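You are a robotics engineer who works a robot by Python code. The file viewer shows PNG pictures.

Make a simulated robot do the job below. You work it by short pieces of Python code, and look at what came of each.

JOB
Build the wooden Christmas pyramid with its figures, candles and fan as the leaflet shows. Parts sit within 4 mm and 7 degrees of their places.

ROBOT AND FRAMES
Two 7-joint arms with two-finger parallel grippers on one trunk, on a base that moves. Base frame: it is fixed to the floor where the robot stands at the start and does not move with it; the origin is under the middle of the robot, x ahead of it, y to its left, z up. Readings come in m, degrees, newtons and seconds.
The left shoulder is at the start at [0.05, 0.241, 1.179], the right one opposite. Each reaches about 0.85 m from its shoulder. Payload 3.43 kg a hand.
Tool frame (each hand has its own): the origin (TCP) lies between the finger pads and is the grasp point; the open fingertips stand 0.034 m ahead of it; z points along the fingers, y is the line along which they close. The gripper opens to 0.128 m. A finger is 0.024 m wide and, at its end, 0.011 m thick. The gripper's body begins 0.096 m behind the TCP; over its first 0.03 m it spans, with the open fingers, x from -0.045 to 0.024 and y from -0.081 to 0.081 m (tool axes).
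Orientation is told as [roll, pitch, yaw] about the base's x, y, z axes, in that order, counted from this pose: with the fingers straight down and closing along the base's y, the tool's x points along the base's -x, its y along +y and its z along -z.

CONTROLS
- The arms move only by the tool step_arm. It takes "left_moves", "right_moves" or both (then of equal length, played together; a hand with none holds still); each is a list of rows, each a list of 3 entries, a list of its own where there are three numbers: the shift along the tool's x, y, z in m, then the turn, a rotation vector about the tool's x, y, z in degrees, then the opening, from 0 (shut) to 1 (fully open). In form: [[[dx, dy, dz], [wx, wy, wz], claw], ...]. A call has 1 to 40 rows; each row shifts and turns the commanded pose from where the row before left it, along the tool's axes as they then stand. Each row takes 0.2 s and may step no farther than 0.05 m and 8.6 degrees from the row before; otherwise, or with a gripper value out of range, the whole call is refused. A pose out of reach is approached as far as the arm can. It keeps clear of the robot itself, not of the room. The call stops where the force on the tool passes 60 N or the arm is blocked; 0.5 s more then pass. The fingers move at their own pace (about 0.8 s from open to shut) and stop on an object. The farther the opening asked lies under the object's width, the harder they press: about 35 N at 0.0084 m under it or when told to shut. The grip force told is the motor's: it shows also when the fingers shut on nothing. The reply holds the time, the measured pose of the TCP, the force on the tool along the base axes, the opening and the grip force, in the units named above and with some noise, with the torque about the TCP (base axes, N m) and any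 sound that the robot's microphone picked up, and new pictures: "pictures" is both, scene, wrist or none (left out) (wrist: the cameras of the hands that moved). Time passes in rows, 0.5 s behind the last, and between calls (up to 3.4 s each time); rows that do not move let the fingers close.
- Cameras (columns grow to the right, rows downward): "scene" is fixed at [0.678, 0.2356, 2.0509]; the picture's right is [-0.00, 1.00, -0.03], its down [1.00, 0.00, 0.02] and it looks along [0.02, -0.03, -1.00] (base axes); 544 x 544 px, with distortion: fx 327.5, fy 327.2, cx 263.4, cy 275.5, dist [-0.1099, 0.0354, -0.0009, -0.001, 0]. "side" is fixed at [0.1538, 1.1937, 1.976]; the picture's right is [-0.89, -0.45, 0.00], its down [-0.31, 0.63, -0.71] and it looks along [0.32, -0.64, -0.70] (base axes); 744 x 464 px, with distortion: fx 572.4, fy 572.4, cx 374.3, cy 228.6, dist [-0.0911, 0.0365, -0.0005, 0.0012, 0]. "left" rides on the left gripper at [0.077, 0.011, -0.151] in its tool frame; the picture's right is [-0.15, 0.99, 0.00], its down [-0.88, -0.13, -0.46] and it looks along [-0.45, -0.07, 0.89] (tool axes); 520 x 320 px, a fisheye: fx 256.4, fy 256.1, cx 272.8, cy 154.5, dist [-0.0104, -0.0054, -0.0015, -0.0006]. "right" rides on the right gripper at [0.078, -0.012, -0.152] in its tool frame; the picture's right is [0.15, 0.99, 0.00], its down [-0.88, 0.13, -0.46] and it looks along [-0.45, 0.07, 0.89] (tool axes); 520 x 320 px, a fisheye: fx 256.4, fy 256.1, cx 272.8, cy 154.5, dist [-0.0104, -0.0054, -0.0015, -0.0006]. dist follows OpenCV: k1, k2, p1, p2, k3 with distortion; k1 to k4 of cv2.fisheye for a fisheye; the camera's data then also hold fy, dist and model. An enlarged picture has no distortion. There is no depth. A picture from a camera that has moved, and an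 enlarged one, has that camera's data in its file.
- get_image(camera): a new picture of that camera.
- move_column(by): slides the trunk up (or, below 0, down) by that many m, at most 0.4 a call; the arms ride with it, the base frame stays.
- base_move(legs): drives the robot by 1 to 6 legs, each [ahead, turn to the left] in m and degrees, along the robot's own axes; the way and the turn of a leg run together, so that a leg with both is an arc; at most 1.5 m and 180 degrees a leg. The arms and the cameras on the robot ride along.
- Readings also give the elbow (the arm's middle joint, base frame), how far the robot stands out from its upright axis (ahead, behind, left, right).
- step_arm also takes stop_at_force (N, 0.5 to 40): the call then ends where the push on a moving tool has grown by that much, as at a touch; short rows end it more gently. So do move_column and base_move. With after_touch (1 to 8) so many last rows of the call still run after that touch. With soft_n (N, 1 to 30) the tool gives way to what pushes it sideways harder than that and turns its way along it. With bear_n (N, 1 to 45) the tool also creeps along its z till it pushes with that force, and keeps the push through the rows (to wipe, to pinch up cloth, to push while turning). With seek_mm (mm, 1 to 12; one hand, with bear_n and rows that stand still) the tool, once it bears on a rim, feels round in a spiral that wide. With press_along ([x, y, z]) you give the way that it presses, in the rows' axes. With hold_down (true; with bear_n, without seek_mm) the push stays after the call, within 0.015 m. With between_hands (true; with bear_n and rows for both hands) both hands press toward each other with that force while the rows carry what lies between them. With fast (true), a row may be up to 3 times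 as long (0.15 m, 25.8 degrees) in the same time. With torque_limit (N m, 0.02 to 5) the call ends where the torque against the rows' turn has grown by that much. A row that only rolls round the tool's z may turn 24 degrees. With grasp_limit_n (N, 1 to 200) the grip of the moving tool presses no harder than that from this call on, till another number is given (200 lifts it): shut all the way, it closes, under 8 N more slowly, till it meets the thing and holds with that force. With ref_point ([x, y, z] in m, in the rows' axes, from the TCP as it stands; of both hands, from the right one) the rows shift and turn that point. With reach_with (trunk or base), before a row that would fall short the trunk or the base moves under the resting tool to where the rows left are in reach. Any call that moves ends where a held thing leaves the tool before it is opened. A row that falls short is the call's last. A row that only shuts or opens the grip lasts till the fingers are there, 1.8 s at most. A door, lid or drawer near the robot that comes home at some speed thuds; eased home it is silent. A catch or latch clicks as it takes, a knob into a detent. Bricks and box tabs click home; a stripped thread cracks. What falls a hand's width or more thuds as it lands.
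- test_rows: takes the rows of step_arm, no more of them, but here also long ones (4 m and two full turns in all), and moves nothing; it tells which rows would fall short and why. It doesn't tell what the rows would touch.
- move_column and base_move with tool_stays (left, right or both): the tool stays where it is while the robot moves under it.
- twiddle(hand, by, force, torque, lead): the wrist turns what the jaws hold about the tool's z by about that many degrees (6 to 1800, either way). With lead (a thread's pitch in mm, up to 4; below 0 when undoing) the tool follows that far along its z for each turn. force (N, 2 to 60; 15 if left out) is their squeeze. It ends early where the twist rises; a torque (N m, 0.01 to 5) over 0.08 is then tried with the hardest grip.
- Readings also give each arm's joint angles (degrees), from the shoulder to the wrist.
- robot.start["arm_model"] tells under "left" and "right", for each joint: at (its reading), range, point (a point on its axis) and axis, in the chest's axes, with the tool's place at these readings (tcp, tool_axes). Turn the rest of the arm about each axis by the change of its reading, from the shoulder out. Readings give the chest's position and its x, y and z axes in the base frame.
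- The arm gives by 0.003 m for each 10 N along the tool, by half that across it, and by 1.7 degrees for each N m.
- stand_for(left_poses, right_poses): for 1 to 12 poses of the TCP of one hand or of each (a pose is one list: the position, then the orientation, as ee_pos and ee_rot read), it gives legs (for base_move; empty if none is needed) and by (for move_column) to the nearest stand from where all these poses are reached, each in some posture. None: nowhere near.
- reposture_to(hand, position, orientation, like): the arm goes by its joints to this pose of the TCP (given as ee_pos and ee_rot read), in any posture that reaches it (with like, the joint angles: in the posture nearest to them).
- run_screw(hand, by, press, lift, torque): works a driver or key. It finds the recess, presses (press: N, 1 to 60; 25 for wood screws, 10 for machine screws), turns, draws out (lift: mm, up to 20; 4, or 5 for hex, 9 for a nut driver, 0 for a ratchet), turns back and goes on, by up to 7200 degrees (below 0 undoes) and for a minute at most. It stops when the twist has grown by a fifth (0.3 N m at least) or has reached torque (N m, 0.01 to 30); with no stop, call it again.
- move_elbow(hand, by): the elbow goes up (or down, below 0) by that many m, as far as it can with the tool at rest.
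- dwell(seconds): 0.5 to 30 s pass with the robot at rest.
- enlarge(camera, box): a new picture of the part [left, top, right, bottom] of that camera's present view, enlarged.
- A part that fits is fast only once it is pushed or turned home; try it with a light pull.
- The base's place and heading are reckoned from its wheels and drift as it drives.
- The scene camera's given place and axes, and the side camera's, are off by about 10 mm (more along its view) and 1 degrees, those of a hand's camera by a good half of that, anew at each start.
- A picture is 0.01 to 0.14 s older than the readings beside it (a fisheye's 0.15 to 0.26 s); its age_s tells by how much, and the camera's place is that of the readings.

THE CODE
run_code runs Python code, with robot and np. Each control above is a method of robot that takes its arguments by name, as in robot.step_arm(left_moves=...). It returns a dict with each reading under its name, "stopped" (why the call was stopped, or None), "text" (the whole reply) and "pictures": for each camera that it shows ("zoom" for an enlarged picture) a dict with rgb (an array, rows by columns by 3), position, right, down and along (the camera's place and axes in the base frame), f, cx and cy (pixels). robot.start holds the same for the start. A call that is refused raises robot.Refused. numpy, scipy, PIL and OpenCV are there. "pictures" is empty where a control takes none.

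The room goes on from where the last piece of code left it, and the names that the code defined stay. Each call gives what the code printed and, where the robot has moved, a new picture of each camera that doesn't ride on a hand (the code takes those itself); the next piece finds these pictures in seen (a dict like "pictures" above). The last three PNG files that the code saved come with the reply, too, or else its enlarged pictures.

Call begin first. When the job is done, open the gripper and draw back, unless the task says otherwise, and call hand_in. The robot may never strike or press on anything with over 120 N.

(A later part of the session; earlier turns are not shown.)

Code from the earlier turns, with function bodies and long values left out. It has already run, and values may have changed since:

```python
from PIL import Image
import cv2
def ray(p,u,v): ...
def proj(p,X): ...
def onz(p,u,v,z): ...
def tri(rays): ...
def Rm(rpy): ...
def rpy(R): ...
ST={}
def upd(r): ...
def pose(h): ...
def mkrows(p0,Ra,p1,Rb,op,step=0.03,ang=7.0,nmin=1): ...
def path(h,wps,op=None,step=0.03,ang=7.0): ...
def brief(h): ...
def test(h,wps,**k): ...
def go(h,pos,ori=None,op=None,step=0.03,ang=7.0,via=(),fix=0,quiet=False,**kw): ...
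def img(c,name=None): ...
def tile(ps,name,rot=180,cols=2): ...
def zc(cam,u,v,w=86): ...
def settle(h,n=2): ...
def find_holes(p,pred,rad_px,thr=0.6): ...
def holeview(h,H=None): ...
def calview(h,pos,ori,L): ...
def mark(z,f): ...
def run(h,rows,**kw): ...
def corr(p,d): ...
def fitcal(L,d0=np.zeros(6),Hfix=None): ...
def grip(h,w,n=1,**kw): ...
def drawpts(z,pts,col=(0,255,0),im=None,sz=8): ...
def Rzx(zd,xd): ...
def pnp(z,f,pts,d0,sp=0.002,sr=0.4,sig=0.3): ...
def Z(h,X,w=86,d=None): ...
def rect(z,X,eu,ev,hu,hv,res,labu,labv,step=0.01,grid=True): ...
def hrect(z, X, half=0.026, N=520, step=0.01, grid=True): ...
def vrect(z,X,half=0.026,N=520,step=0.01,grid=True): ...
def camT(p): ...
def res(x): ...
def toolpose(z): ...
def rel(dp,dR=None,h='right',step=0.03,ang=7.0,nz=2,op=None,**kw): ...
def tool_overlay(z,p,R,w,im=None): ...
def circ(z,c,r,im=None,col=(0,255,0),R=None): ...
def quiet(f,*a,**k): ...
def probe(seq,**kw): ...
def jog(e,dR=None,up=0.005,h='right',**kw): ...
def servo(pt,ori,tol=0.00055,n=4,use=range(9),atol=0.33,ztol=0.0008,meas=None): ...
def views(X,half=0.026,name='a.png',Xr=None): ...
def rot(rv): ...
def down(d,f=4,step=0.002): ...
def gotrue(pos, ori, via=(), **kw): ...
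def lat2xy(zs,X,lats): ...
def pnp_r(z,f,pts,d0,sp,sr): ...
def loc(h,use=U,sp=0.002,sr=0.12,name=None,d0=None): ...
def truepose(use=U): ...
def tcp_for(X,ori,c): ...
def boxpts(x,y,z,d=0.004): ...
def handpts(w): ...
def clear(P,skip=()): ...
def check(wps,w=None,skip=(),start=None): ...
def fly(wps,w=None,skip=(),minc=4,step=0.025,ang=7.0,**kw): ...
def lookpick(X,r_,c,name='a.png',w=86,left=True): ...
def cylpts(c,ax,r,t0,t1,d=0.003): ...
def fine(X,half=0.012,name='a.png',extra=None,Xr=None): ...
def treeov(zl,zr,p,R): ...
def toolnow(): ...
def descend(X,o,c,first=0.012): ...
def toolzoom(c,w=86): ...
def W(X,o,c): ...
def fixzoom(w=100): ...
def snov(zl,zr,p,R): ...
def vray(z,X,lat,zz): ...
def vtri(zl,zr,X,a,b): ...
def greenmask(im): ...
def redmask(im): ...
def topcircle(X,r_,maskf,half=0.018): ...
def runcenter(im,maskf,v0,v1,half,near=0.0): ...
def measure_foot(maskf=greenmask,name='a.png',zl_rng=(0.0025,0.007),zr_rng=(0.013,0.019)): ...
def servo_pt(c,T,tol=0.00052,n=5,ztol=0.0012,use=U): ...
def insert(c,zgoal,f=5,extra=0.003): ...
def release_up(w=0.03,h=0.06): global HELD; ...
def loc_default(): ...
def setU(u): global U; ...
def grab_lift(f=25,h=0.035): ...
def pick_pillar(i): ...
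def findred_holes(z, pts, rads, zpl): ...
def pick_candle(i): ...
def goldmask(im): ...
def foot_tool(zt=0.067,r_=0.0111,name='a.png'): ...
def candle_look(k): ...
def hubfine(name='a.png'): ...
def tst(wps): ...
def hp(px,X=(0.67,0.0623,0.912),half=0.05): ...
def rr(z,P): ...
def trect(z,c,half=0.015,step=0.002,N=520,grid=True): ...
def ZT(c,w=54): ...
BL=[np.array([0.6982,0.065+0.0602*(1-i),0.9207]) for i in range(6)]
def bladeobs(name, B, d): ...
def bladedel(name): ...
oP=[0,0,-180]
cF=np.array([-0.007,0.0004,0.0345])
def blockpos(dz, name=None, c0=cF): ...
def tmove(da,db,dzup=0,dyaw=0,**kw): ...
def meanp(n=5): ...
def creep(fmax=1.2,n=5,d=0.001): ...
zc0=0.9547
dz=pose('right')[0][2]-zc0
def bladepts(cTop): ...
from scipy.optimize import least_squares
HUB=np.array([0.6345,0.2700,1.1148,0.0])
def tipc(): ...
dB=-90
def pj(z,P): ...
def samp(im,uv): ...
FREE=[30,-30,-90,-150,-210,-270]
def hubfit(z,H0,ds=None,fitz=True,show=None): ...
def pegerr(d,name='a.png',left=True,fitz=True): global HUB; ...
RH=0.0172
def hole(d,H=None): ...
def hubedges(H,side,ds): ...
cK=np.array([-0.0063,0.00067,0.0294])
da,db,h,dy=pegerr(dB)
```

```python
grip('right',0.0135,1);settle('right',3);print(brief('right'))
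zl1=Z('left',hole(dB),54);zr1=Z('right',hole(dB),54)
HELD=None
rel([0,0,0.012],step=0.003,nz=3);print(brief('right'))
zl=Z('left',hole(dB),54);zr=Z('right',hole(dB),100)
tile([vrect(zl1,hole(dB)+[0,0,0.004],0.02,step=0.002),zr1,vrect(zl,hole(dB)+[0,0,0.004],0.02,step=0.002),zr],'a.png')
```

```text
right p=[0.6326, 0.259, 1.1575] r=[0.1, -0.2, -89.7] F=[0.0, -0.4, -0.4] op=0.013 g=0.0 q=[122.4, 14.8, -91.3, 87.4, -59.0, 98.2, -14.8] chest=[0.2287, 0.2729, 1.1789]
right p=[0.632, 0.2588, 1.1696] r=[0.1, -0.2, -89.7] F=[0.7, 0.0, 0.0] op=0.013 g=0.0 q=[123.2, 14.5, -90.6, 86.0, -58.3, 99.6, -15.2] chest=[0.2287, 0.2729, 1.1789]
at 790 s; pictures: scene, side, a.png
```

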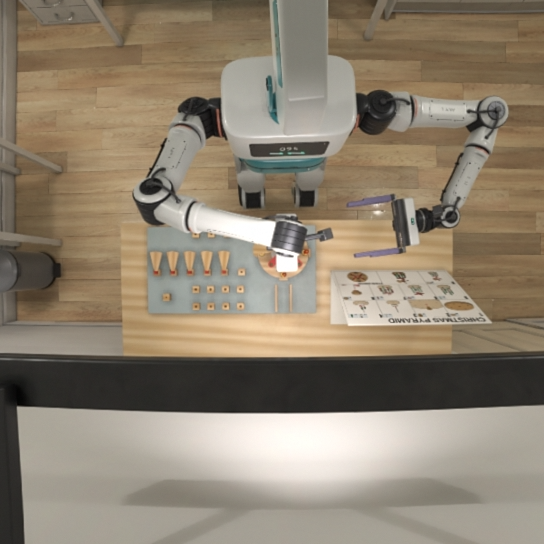

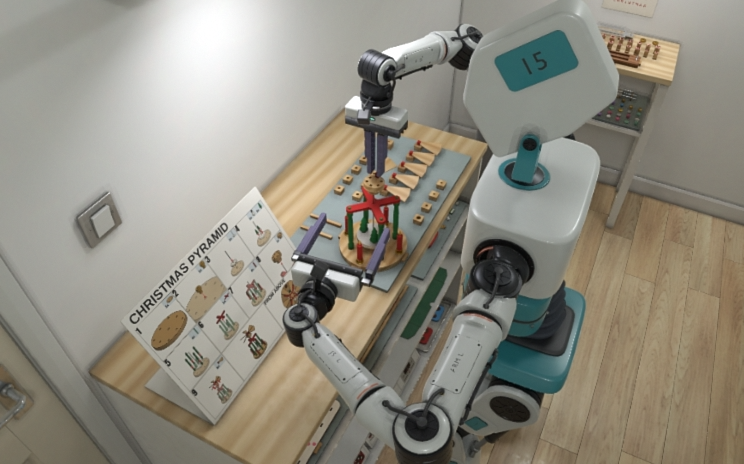

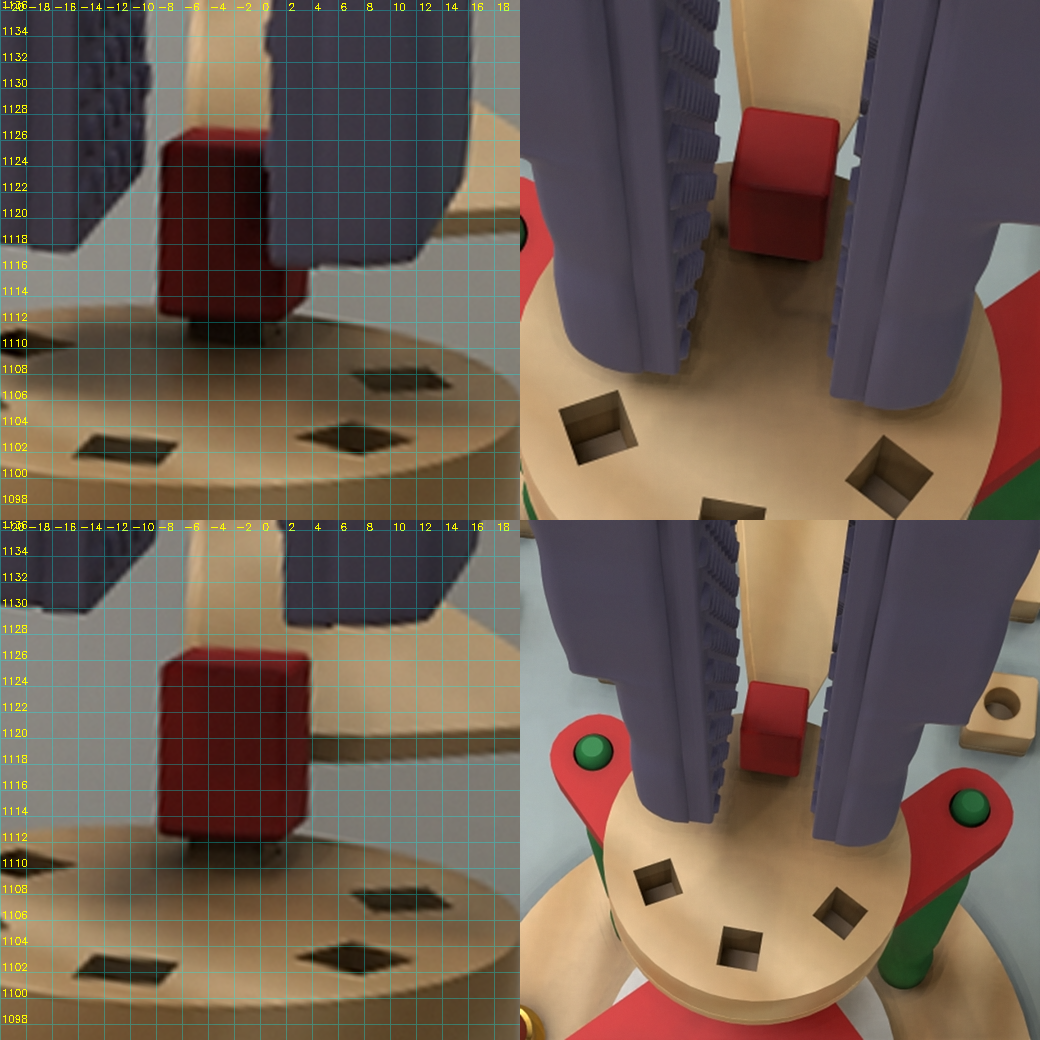

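```python
grip('right',0.0,2);tmove(-3,0)
r=down(0.014,f=3,step=0.001)
zl1=Z('left',hole(dB),54)
zpush=pose('right')[0][2]
rel([0,0,0.015],step=0.003,nz=3);grip('right',0.018,2)
zl=Z('left',hole(dB),54);zr=Z('right',hole(dB),100);zl2=Z('left',hole(dB),110)
tile([vrect(zl1,hole(dB)+[0,0,0.004],0.02,step=0.002),zl2['rgb'],vrect(zl,hole(dB)+[0,0,0.004],0.02,step=0.002),zr],'a.png')
```

```text
>> stopped in row 15 (right hand): the force on the tool changed by as much as was asked; the commanded pose now lies on the row's line, as far along as the tool got
STOPPED stopped in row 15 (right hand): the force on the tool changed by as much as was asked; the commanded pose now lies on the row's line, as far along as the tool got
right p=[0.6328, 0.2571, 1.1584] r=[0.1, -0.2, -89.7] F=[0.2, 0.5, 0.7] op=0.0 g=19.3 q=[122.3, 15.2, -91.0, 87.6, -59.1, 98.5, -14.8] chest=[0.2286, 0.2729, 1.1789] [-0.01, -0.02, -0.01]
at 800 s; pictures: scene, side, a.png
```

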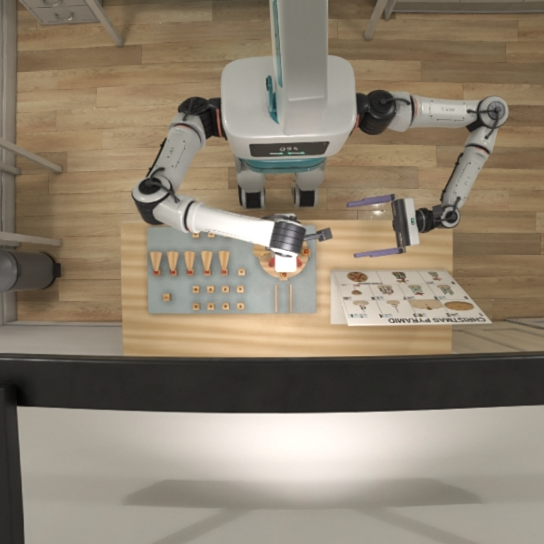

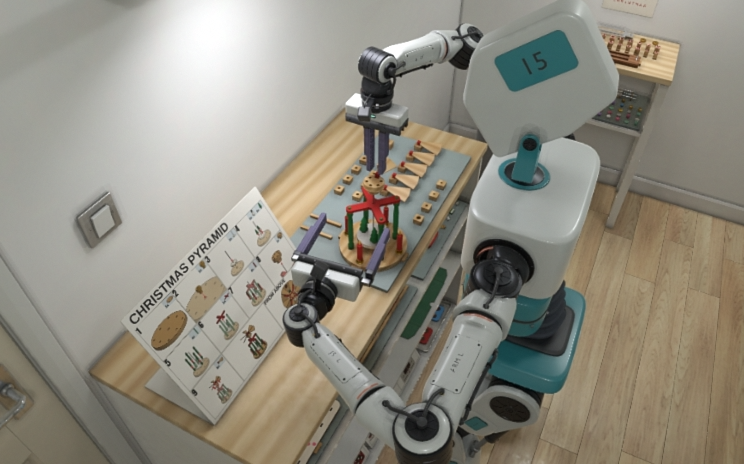

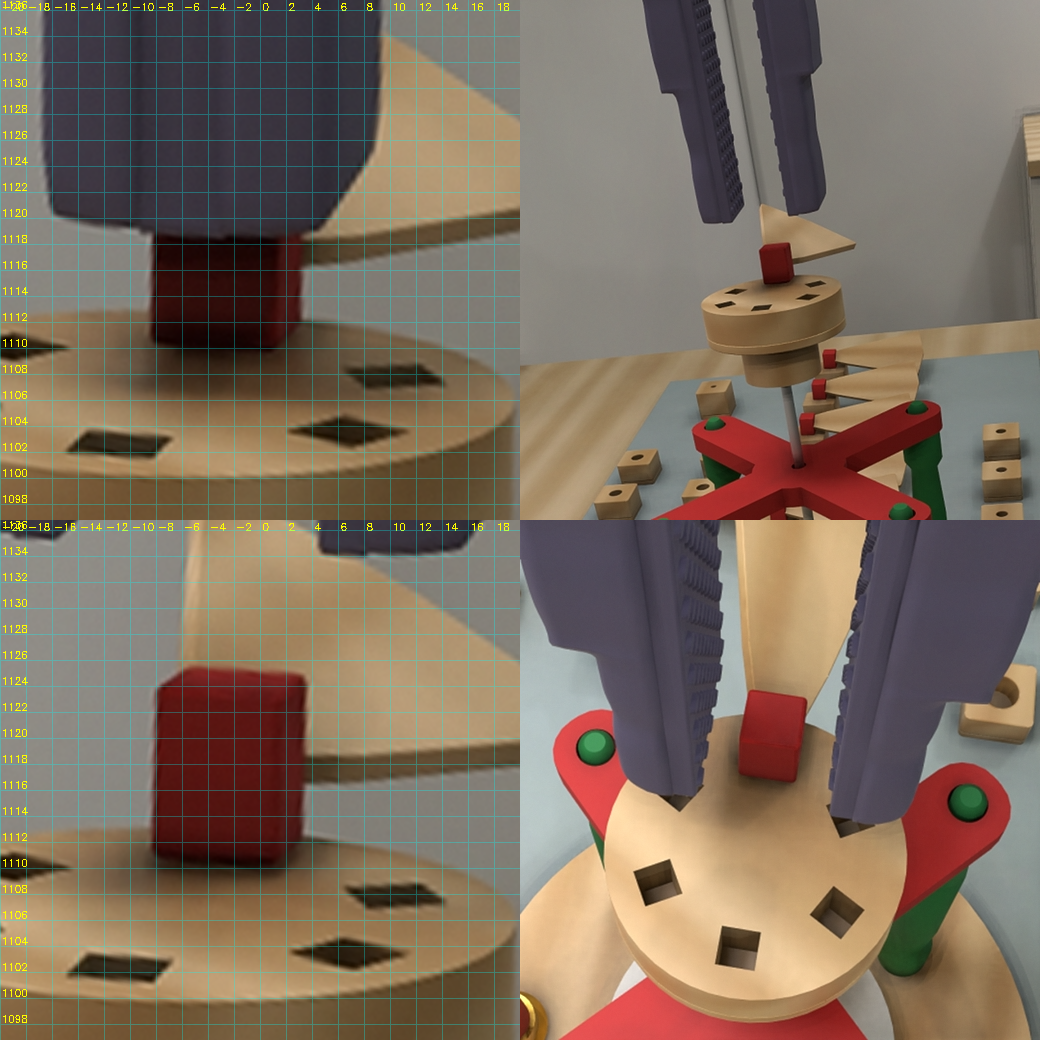

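```python
zl=Z('left',hole(dB)+[0,-0.02,0.006],54)
Hl,info,Pk=hubfit(zl,np.array([0.637,0.271,1.110,-1.]),ds=[30,-30,-150,-210,-270],fitz=False);print(Hl,info)
B=hole(dB,Hl)+[0,0,0.006]
def vanepts(B,d,droop=0):
    e=np.array([np.cos(np.radians(d)),np.sin(np.radians(d)),0]);t=np.array([-e[1],e[0],0]);u=np.array([0,0,1.])
    e2=e*np.cos(np.radians(droop))-u*np.sin(np.radians(droop))
    return np.array([B+e2*0.0695+t*0.0194+u*0.0100,B+e2*0.0735+u*0.0013,B+e2*0.0695-t*0.0197-u*0.0078])
im=drawpts(zl,vanepts(B,dB+Hl[3],0),(0,255,0));im=drawpts(zl,vanepts(B,dB+Hl[3],5),(255,0,0),im);im=drawpts(zl,Pk,(0,255,255),im)
tile([im],'a.png',cols=1)
```

```text
[ 0.6372  0.2666  1.11   -2.0996] n=29 med=0.095 side=6.15
at 800 s; pictures: a.png
```

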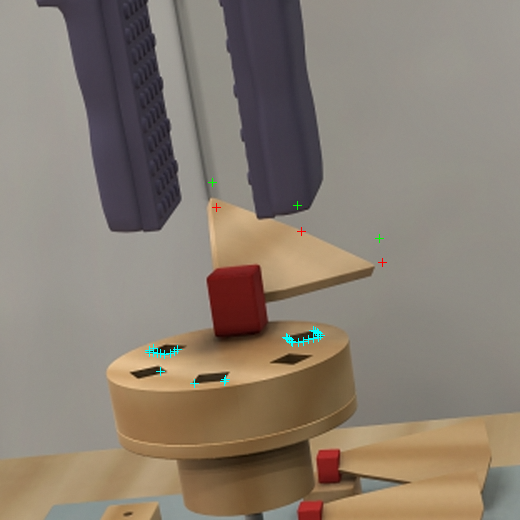

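```python
bladeobs('F%d'%dB,hole(dB)+[0,0,0.013],dB);FREE.remove(dB)
def blockpos(dz,name=None,c0=cF):
    c=c0+[0,0,dz];z=ZT(c);im=cv2.GaussianBlur(trect(z,c,grid=False).astype(float),(0,0),1.5);res=30/520
    m=(im[...,0]/(im[...,1]+4)>2.0).astype(np.uint8);m=cv2.morphologyEx(m,cv2.MORPH_OPEN,np.ones((7,7),np.uint8));n,lab,st,ce=cv2.connectedComponentsWithStats(m)
    k=1+np.argmax(st[1:,4]/(1+((ce[1:]-[260,300])**2).sum(1)/8000));m=lab==k
    x,y,w,h=st[k,:4]
    rows=np.arange(y+20,y+min(150,h));L=np.array([np.where(m[r])[0].min() for r in rows]);Rr=np.array([np.where(m[r])[0].max()+1 for r in rows])
    l,r=np.median(L),np.median(Rr);cols=np.arange(int(l)+30,int(r)-25)
    T=np.array([np.where(m[:,q])[0].min() for q in cols]);B=np.array([np.where(m[:,q])[0].max()+1 for q in cols])
    A=lambda v:c[0]*1000+(v-260)*res;Bq=lambda u:-c[1]*1000+(u-260)*res
    yaw=np.degrees([np.polyfit(rows,L,1)[0],-np.polyfit(cols,T,1)[0],-np.polyfit(cols,B,1)[0]])
    a=A(np.median(T))+5.0;b=Bq((l+r)/2)
    print(f'block a={a:.2f} b={b:.2f} width={(r-l)*res:.2f} len={(np.median(B)-np.median(T))*res:.2f} yaw={yaw.round(1)}')
    assert 7.5<(r-l)*res<11.5
    if name: tile([trect(z,c),z],name)
    return a,b,z
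def straddle(i,g=0.0051):
    global zc0,dz
    grip('right',0.018,1)
    a,b,_=blockpos(0.008);assert abs(a+7)<8 and abs(b)<8
    tmove(a+7,b+0.5)
    grip('right',0.0,2,grasp_limit_n=12)
    r=down(0.016,f=2,step=0.001);assert r['stopped']
    zc0=pose('right')[0][2]
    rel([0,0,0.003],nz=3);grip('right',0.018,2)
    dz=pose('right')[0][2]-zc0;print('dz',dz);a,b,z=blockpos(dz)
    if max(abs(a+7),abs(b+0.5))>0.8: tmove(a+7,b+0.5);dz=pose('right')[0][2]-zc0;a,b,z=blockpos(dz)
    assert abs(a+7)<2 and abs(b+0.5)<2
    r=rel([0,0,-0.003-g],step=0.002,nz=0,stop_at_force=3);settle('right',3)
    dz=pose('right')[0][2]-zc0;print('dz',dz,brief('right'));a,b,z=blockpos(dz,'a.png')
    return a,b
def toblade(i,yaw0):
    p,_=pose('right')
    fly([([p[0],p[1],1.19],[0,0,yaw0]),([0.68,0.12,1.19],[0,0,(yaw0-180)/2]),([0.705,min(BL[i][1],0.06),1.10],oP),W(BL[i]+[0,0,0.03],oP,cF),W(BL[i]+[0,0,0.008],oP,cF)],w=0.018)
toblade(1,dB)
straddle(1)
```

```text
clear [(np.float64(13.9), 'F-90'), (np.float64(24.7), 'F-90v3'), (np.float64(52.1), 'F-90v3'), (np.float64(30.1), 'B1'), (np.float64(8.4), 'B1')]
right p=[0.7038, 0.0642, 0.96] r=[-0.4, 0.0, -180.0] F=[0.7, -0.3, -0.8] op=0.0181 g=0.0 q=[112.4, 42.7, -116.7, 100.4, -75.4, 76.2, 53.1] chest=[0.2287, 0.2729, 1.1789]
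block a=-6.85 b=-1.93 width=10.21 len=15.17 yaw=[ 0.4 -0.4 -0.5]
   >> stopped in row 10 (right hand): the force on the tool changed by as much as was asked; the commanded pose now lies on the row's line, as far along as the tool got
STOPPED stopped in row 10 (right hand): the force on the tool changed by as much as was asked; the commanded pose now lies on the row's line, as far along as the tool got
right p=[0.7048, 0.0642, 0.9555] r=[-0.5, 0.1, -179.9] F=[1.2, 0.1, 0.5] op=0.0001 g=0.1 q=[111.8, 42.9, -116.9, 100.5, -76.0, 75.7, 53.2] chest=[0.2287, 0.273, 1.1789] [-0.01, 0.0, -0.02]
dz 0.0019000000000000128
block a=-4.65 b=-0.66 width=9.98 len=14.88 yaw=[ 0.1 -0.5 -0.7]
block a=-7.65 b=-0.57 width=10.04 len=15.12 yaw=[ 0.3 -0.3 -0.5]
dz -0.0050000000000000044 right p=[0.7066, 0.0647, 0.9505] r=[-0.5, 0.0, -179.9] F=[-0.1, -0.3, -0.9] op=0.018 g=0.1 q=[111.1, 42.6, -116.9, 99.8, -76.3, 75.4, 52.9] chest=[0.2287, 0.2729, 1.1789]
block a=-7.31 b=-0.86 width=9.92 len=15.23 yaw=[ 0.2 -0.4 -0.8]
at 816 s; pictures: scene, side, a.png
```

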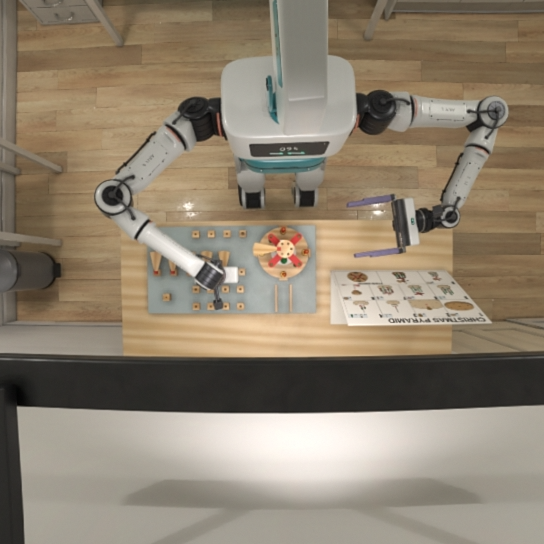

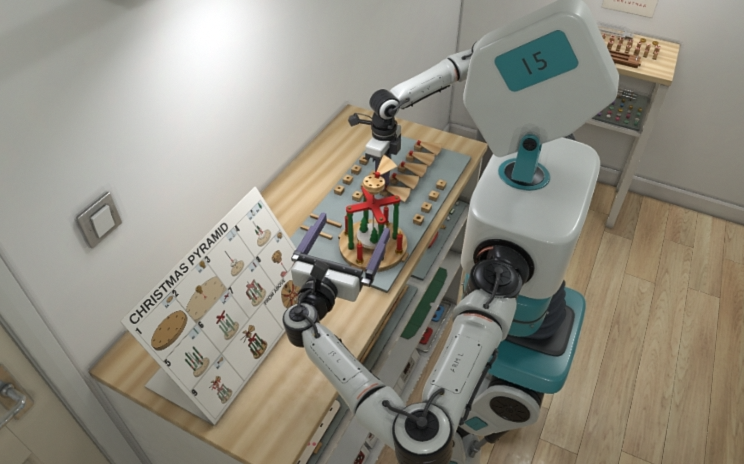

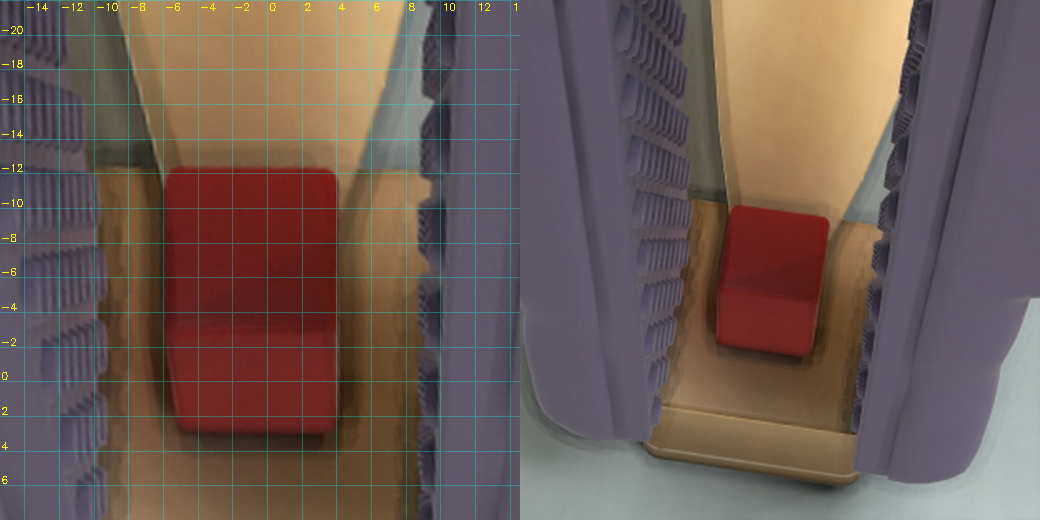

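```python
def takeblade(i):
    global cK,HELD
    grip('right',0.0,1,grasp_limit_n=12);settle('right',3);print(brief('right'))
    assert 0.008<ST['right_opening']<0.0105
    a0,b0,_=blockpos(dz)
    r=rel([0,0,0.016],step=0.001,nz=0,stop_at_force=5);assert not r['stopped']
    rel([0,-0.004,0.025],step=0.005,nz=2)
    a,b,z=blockpos(dz);assert abs(a-a0)<0.6
    cK=np.array([(a+0.6)/1000,0.00067,0.0345+dz]);HELD=bladepts(cK);bladedel('B%d'%i)
    return z
def tohole(d):
    p,_=pose('right');o=[0,0,d+HUB[3]]
    fly([([0.715,min(p[1]+0.03,0.08),1.06],oP),([0.715,0.08,1.205],oP),([0.68,0.18,1.205],[0,0,(d-180)/2]),W(hole(d)+[0,0,0.04],o,tipc()),W(hole(d)+[0,0,0.014],o,tipc())],step=0.015,ang=5)
z=takeblade(1)
dB=-210
tohole(dB)
da,db,h,dy=pegerr(dB)
```

```text
right p=[0.7067, 0.0645, 0.9506] r=[-0.3, 0.0, 179.7] F=[-0.6, 0.0, 0.4] op=0.0089 g=20.1 q=[111.2, 42.6, -116.9, 99.9, -76.3, 75.4, 53.4] chest=[0.2287, 0.2729, 1.1789]
block a=-7.37 b=-0.63 width=8.77 len=15.23 yaw=[-0.3 -1.4 -0.7]
block a=-7.31 b=-0.66 width=8.60 len=15.12 yaw=[ 0.5 -0.9 -1.1]
clear [(np.float64(39.2), 'B2v3'), (np.float64(50.6), 'F-90v3'), (np.float64(27.9), 'F-90v3'), (np.float64(22.0), 'F-90v3'), (np.float64(11.7), 'hubon')]
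right p=[0.6235, 0.2781, 1.1798] r=[-0.1, 0.0, 149.2] F=[-0.5, 0.3, -0.6] op=0.0089 g=20.2 q=[135.2, 10.2, -104.3, 83.8, -45.5, 91.3, 100.2] chest=[0.2287, 0.2729, 1.1791]
hub [ 0.6339  0.2667  1.1134 -0.577 ] n=89 med=0.045 side=6.41 | move a=5.04 b=-4.57 height=13.94 yaw=0.23 rp=[-0.05 -0.11]
at 831 s; pictures: scene, side, a.png
```

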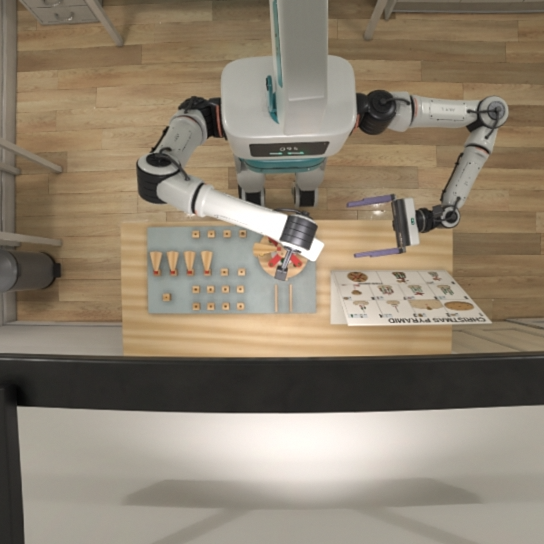

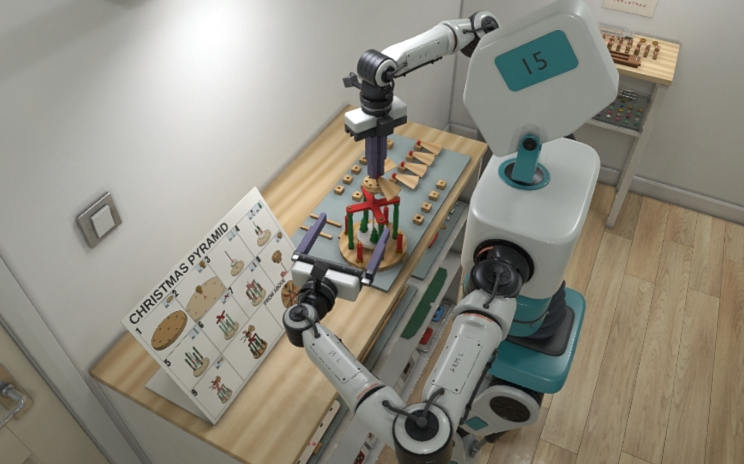

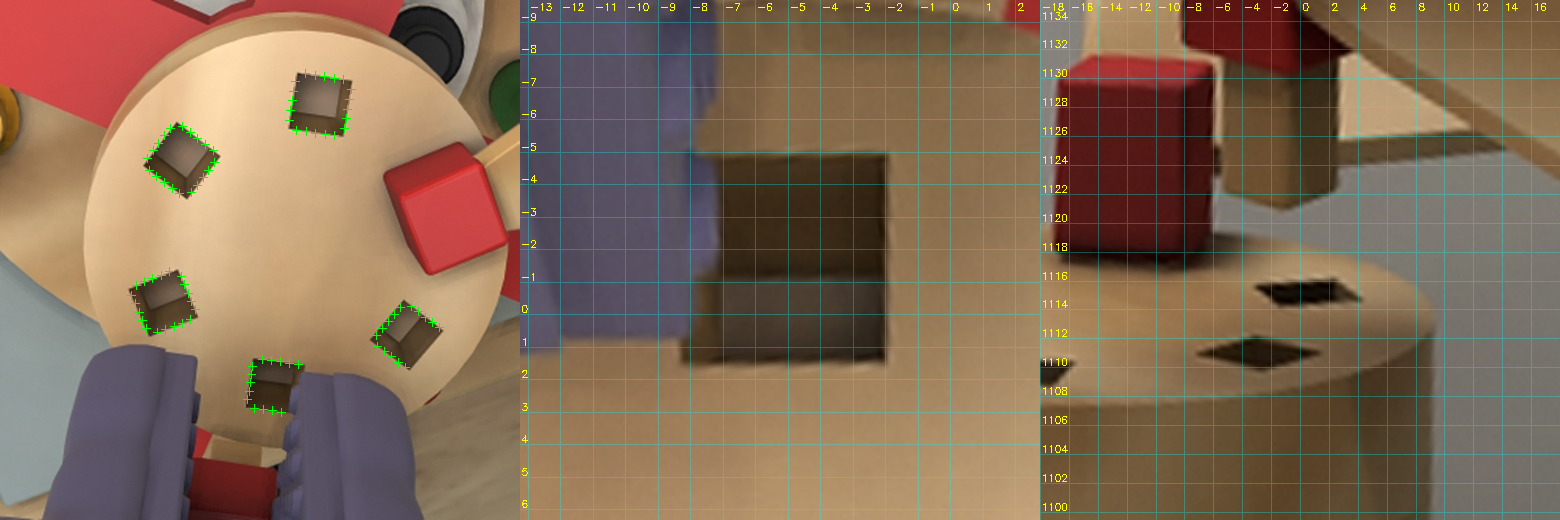

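```python
def hole(d,H=None):
    H=HUB if H is None else H;a=np.radians(d+H[3]);v=RH*np.array([np.cos(a),np.sin(a)]);return H[:3]+np.r_[v,v@H[4:6]]
def hubedges(H,side,ds):
    P=[];Nn=[];I=[]
    for d in ds:
        a=np.radians(d+H[3]);e=np.array([np.cos(a),np.sin(a),0]);t=np.array([-e[1],e[0],0]);c=RH*e
        for n,m in((e,t),(-e,t),(t,e),(-t,e)):
            for s in np.linspace(-0.0022,0.0022,5): P.append(c+n*side/2+m*s);Nn.append(n);I.append(d)
    P=np.array(P);P[:,2]=P[:,:2]@H[4:6]
    return P+H[:3],np.array(Nn),np.array(I)
def hubfit(z,H0,ds=None,sz=3.0,sg=1.5,rng=0.006,arng=9):
    ds=FREE if ds is None else ds
    rgb=cv2.GaussianBlur(z['rgb'].astype(np.float32),(0,0),0.8);L=np.log(rgb.sum(2)+20);V=np.exp(L)
    wood=((rgb[...,0]>rgb[...,1]*1.04)&(rgb[...,1]>rgb[...,2]*1.08)&(rgb[...,0]<rgb[...,1]*1.7)).astype(np.float32)
    side=0.0064;best=(-9,None)
    for da in np.arange(-arng,arng+.1,1.5):
        P,Nn,_=hubedges(H0+[0,0,0,da,0,0],side,ds)
        g=np.arange(-rng,rng+1e-4,0.0005);S=np.array([[x,y,0] for x in g for y in g])
        o=pj(z,P[None]+S[:,None]+Nn*0.0005);i=pj(z,P[None]+S[:,None]-Nn*0.0005)
        sc=(np.clip(samp(L,o)-samp(L,i),-0.1,0.4)*samp(wood,o)).sum(1)-0.002*abs(da);k=sc.argmax()
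        if sc[k]>best[0]: best=(sc[k],H0+[*S[k],da,0,0])
    H=best[1].copy();sc_=np.array([1e3,1e3,1e3,1,57.3,57.3])
    for it,rg in enumerate((0.0009,0.0005,0.0004)):
        P,Nn,I=hubedges(H,side,ds);ts=np.linspace(-rg,rg,41)
        Q=P[:,None]+Nn[:,None]*ts[None,:,None]
        gr=samp(V,pj(z,Q+Nn[:,None]*0.00012))-samp(V,pj(z,Q-Nn[:,None]*0.00012))
        k=gr.argmax(1);out=pj(z,P+Nn*0.0008)
        ok=(k>1)&(k<39)&(gr.max(1)/samp(V,out)>0.08)&(samp(wood,out)>0.9)&(samp(wood,pj(z,P+Nn*0.0016))>0.9)
        uv=pj(z,Q[np.arange(len(P)),k])
        D=((uv[:,0]-z['cx'])/z['f'])[:,None]*z['right']+((uv[:,1]-z['cy'])/z['f'])[:,None]*z['down']+z['along']
        def res(x):
            Hh=x/sc_;P2,N2,_=hubedges(Hh,side,ds);n=np.array([-Hh[4],-Hh[5],1])
            Y=z['position']+D*(((Hh[:3]-z['position'])@n)/(D@n))[:,None]
            return np.r_[(((Y-P2)*N2).sum(1)*1000)[ok],(x[2]-H0[2]*1000)*0.08/sz,(x[4:6]-H0[4:6]*57.3)*0.08/sg,(x[3]-H0[3])*0.08/6]
        s=least_squares(res,H*sc_,loss='soft_l1',f_scale=0.05);H=s.x/sc_
    rr_=res(s.x)[:-4];info=f'n={ok.sum()} med={np.median(np.abs(rr_)):.3f} tilt={(H[4:]*57.3).round(1)}'
    return H,info,(P[ok])
HUB=np.r_[HUB[:4],0,0]
def pegerr(d,name='a.png',left=True,**kw):
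    global HUB
    zr=Z('right',HUB[:3],70);H,info,Pk=hubfit(zr,HUB,**kw);HUB=H
    p,R=toolpose(zr);T=p+R@tipc();e=hole(d)-T
    da=e@R[:,0]*1000;db=-e@R[:,1]*1000;dy=(d+H[3]-rpy(R)[2]+180)%360-180
    print(f'hub {H[:4].round(4)} {info} | move a={da:.2f} b={db:.2f} height={-e[2]*1000:.2f} yaw={dy:.2f} rp={rpy(R)[:2].round(2)}')
    if name:
        z2=Z('right',hole(d),54);p2,R2=toolpose(z2);c=R.T@(hole(d)-p)
        ims=[drawpts(zr,Pk,(0,255,0)),trect(z2,c,0.008,step=0.001)]
        if left:
            zl=Z('left',hole(d),54);ims+=[vrect(zl,hole(d)+[0,0,0.004],0.018,step=0.002)]
        tile(ims,name,cols=3)
    return da,db,-e[2]*1000,dy
da,db,h,dy=pegerr(dB,None)
tmove(da,db,8-h)
da,db,h,dy=pegerr(dB,None)
tmove(da,db,2.5-h)
da,db,h,dy=pegerr(dB)
```

```text
hub [ 0.6335  0.2668  1.1117 -0.9126] n=94 med=0.019 tilt=[-0.3  3.1] | move a=4.60 b=-4.51 height=15.13 yaw=-0.11 rp=[-0.05 -0.11]
hub [ 0.6346  0.2668  1.1131 -0.7922] n=68 med=0.018 tilt=[-0.1  3.2] | move a=0.13 b=0.37 height=7.92 yaw=-0.12 rp=[-0.08 -0.05]
hub [ 0.634   0.2668  1.1117 -0.9096] n=62 med=0.007 tilt=[0.2 3.2] | move a=0.16 b=-0.25 height=2.55 yaw=-0.17 rp=[-0.05 -0.05]
at 833 s; pictures: scene, side, a.png
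```

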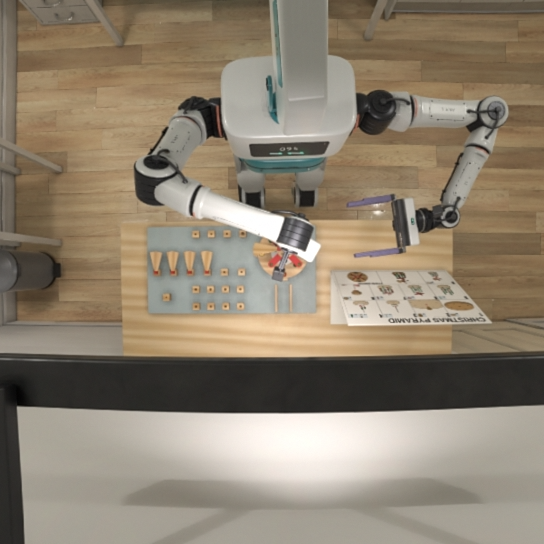

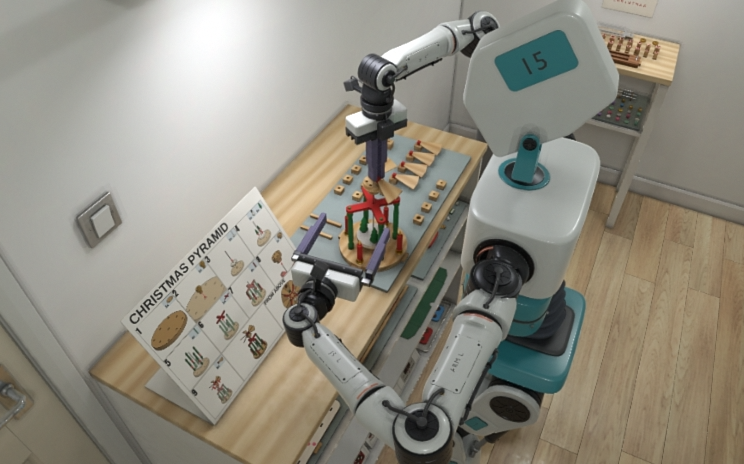

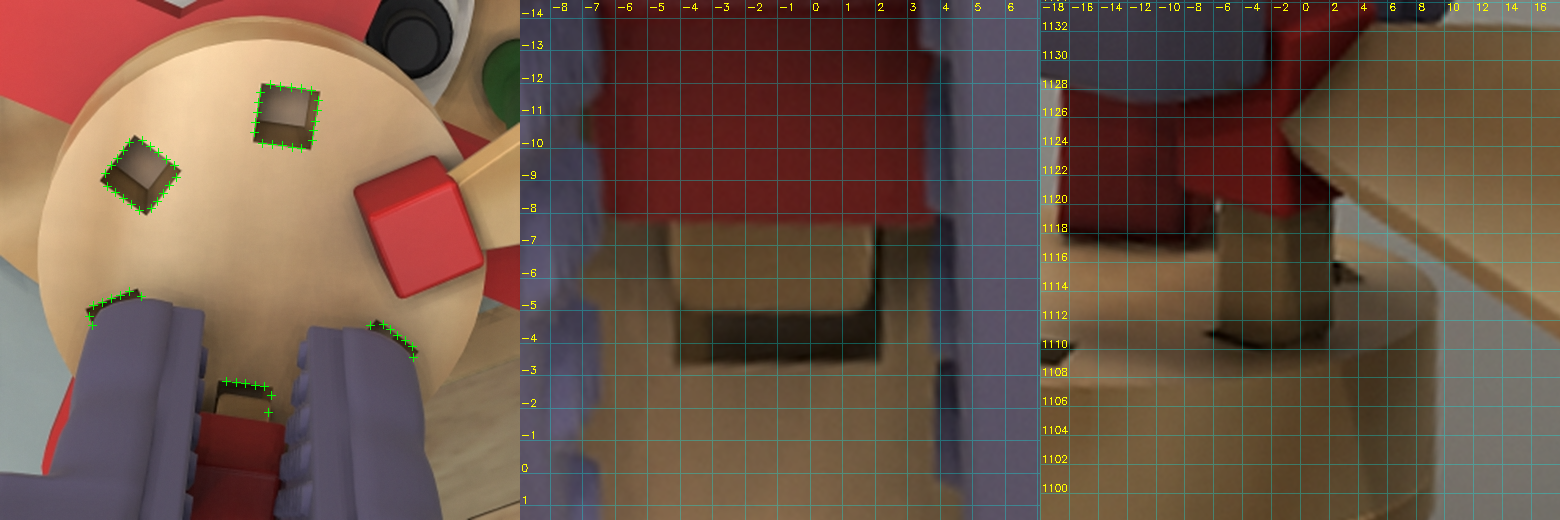

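```python
tmove(1.1,0,1.5)
da,db,h,dy=pegerr(dB)
zl=Z('left',hole(dB)+[0,0,0.015],54)
tile([np.array(Image.open('a.png'))[:,520:],vrect(zl,hole(dB)+[0,0,0.015],0.025,step=0.002,N=900)],'a.png',cols=1)
```

```text
hub [ 0.6349  0.2671  1.1117 -0.7401] n=57 med=0.019 tilt=[0.5 2.9] | move a=-1.38 b=-0.28 height=3.73 yaw=-0.11 rp=[-0.   -0.01]
at 834 s; pictures: scene, side, a.png
```

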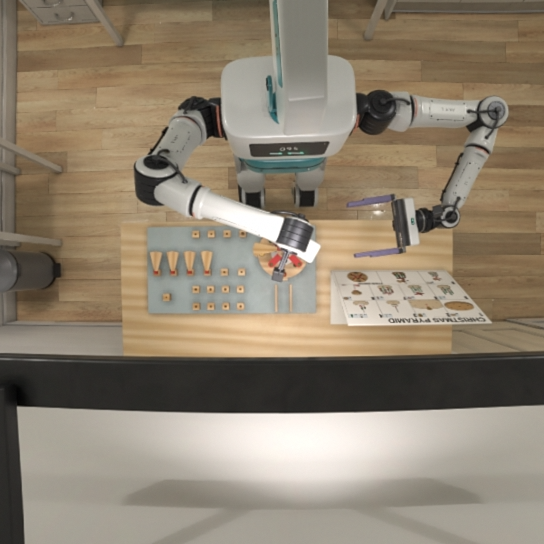

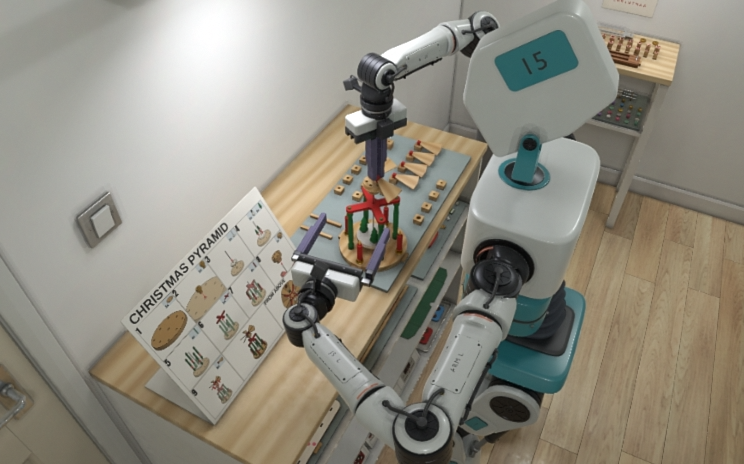

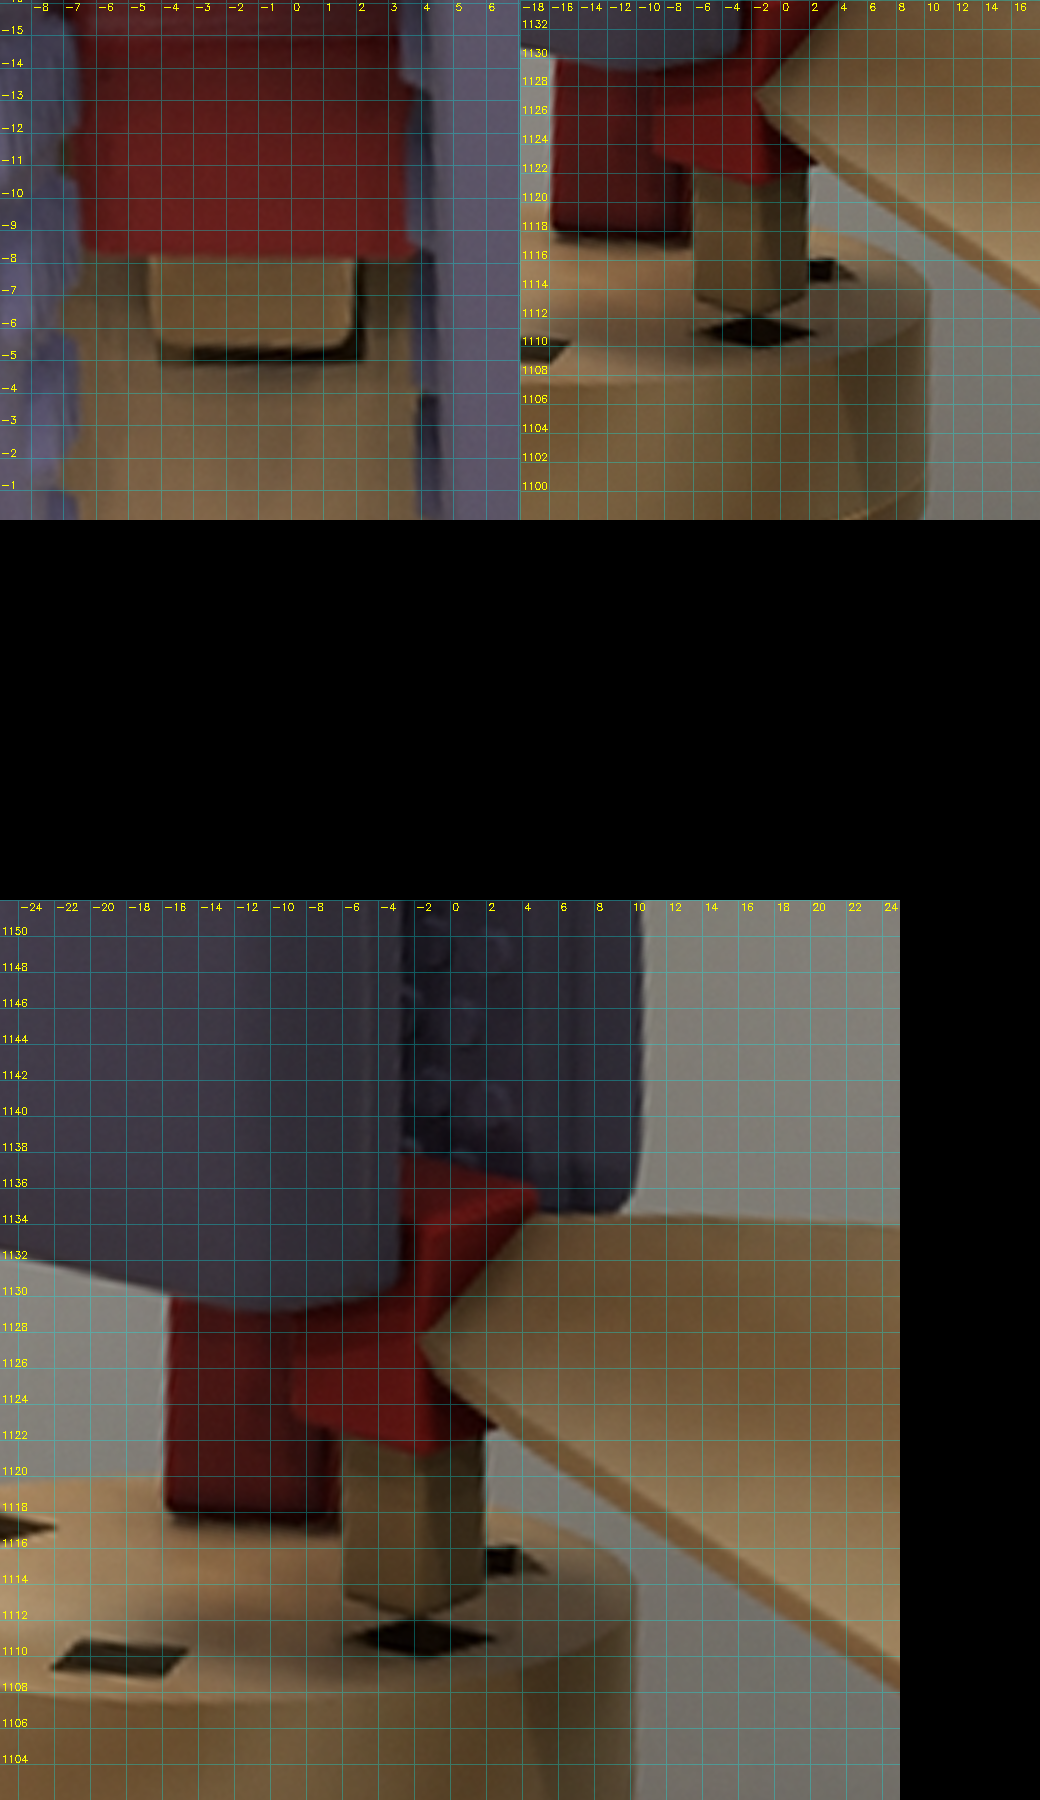

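```python
cK=cK+[-0.0007,0,0];LP=0.0224+0.0014
tmove(-0.65,0.1)
da,db,h,dy=pegerr(dB)
```

```text
hub [ 0.635   0.2669  1.1114 -0.8202] n=58 med=0.016 tilt=[0.3 3.4] | move a=-0.37 b=-0.38 height=2.42 yaw=-0.20 rp=[0.01 0.  ]
at 835 s; pictures: scene, side, a.png
```

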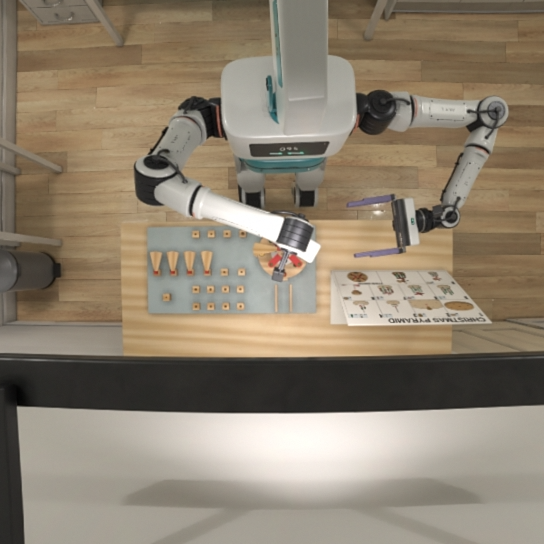

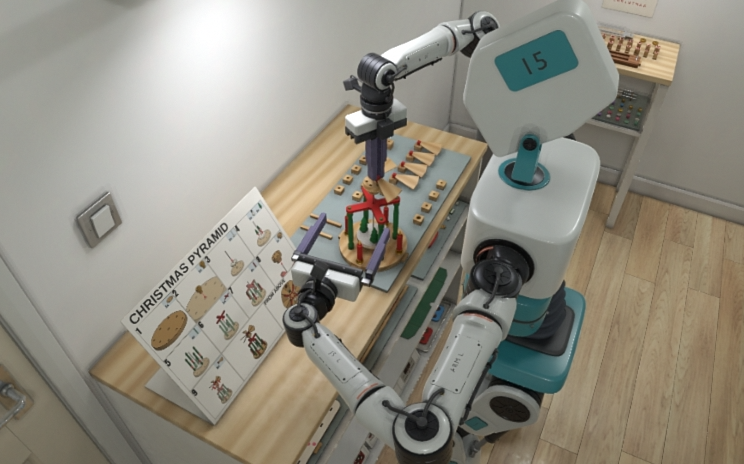

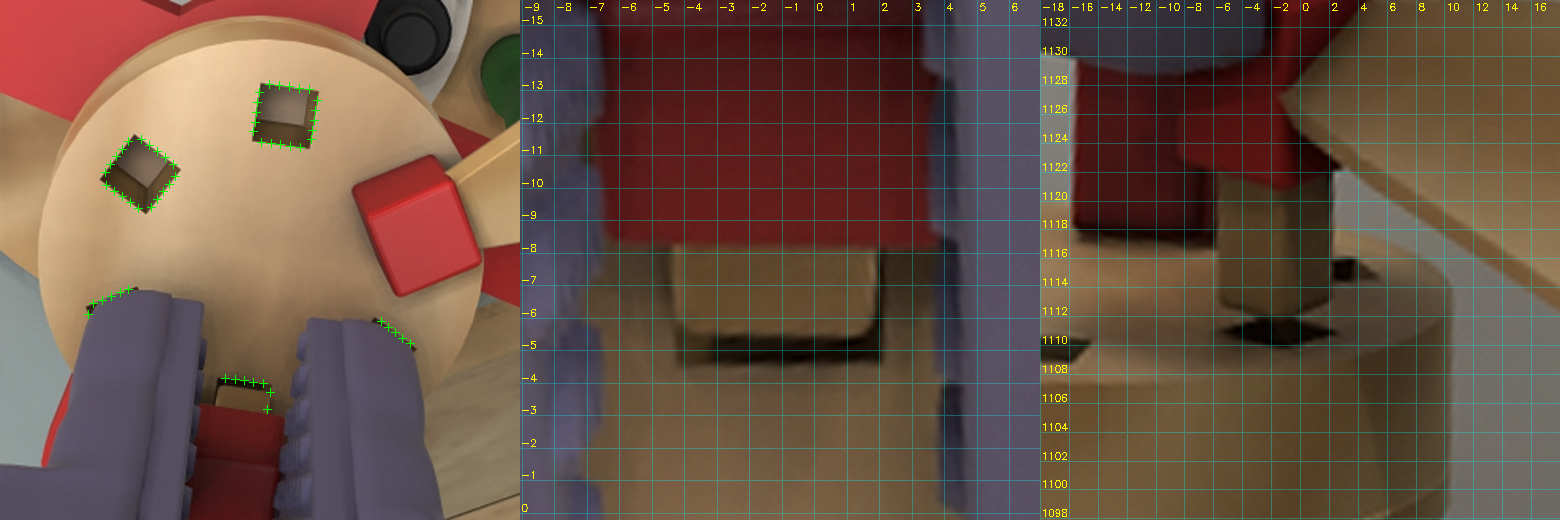

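```python
r=down(0.009,f=2,step=0.001)
da,db,h,dy=pegerr(dB)
```

```text
right p=[0.6262, 0.2712, 1.1599] r=[-0.1, 0.0, 149.2] F=[0.1, 0.5, -0.6] op=0.0089 g=20.3 q=[133.9, 11.6, -105.3, 86.9, -47.1, 88.8, 100.7] chest=[0.2287, 0.2729, 1.1791] [0.0, 0.01, 0.02]
hub [ 0.6351  0.2663  1.1119 -0.8281] n=47 med=0.016 tilt=[2.  2.2] | move a=-0.33 b=-0.35 height=-4.90 yaw=-0.10 rp=[-0.01 -0.02]
at 838 s; pictures: scene, side, a.png
```

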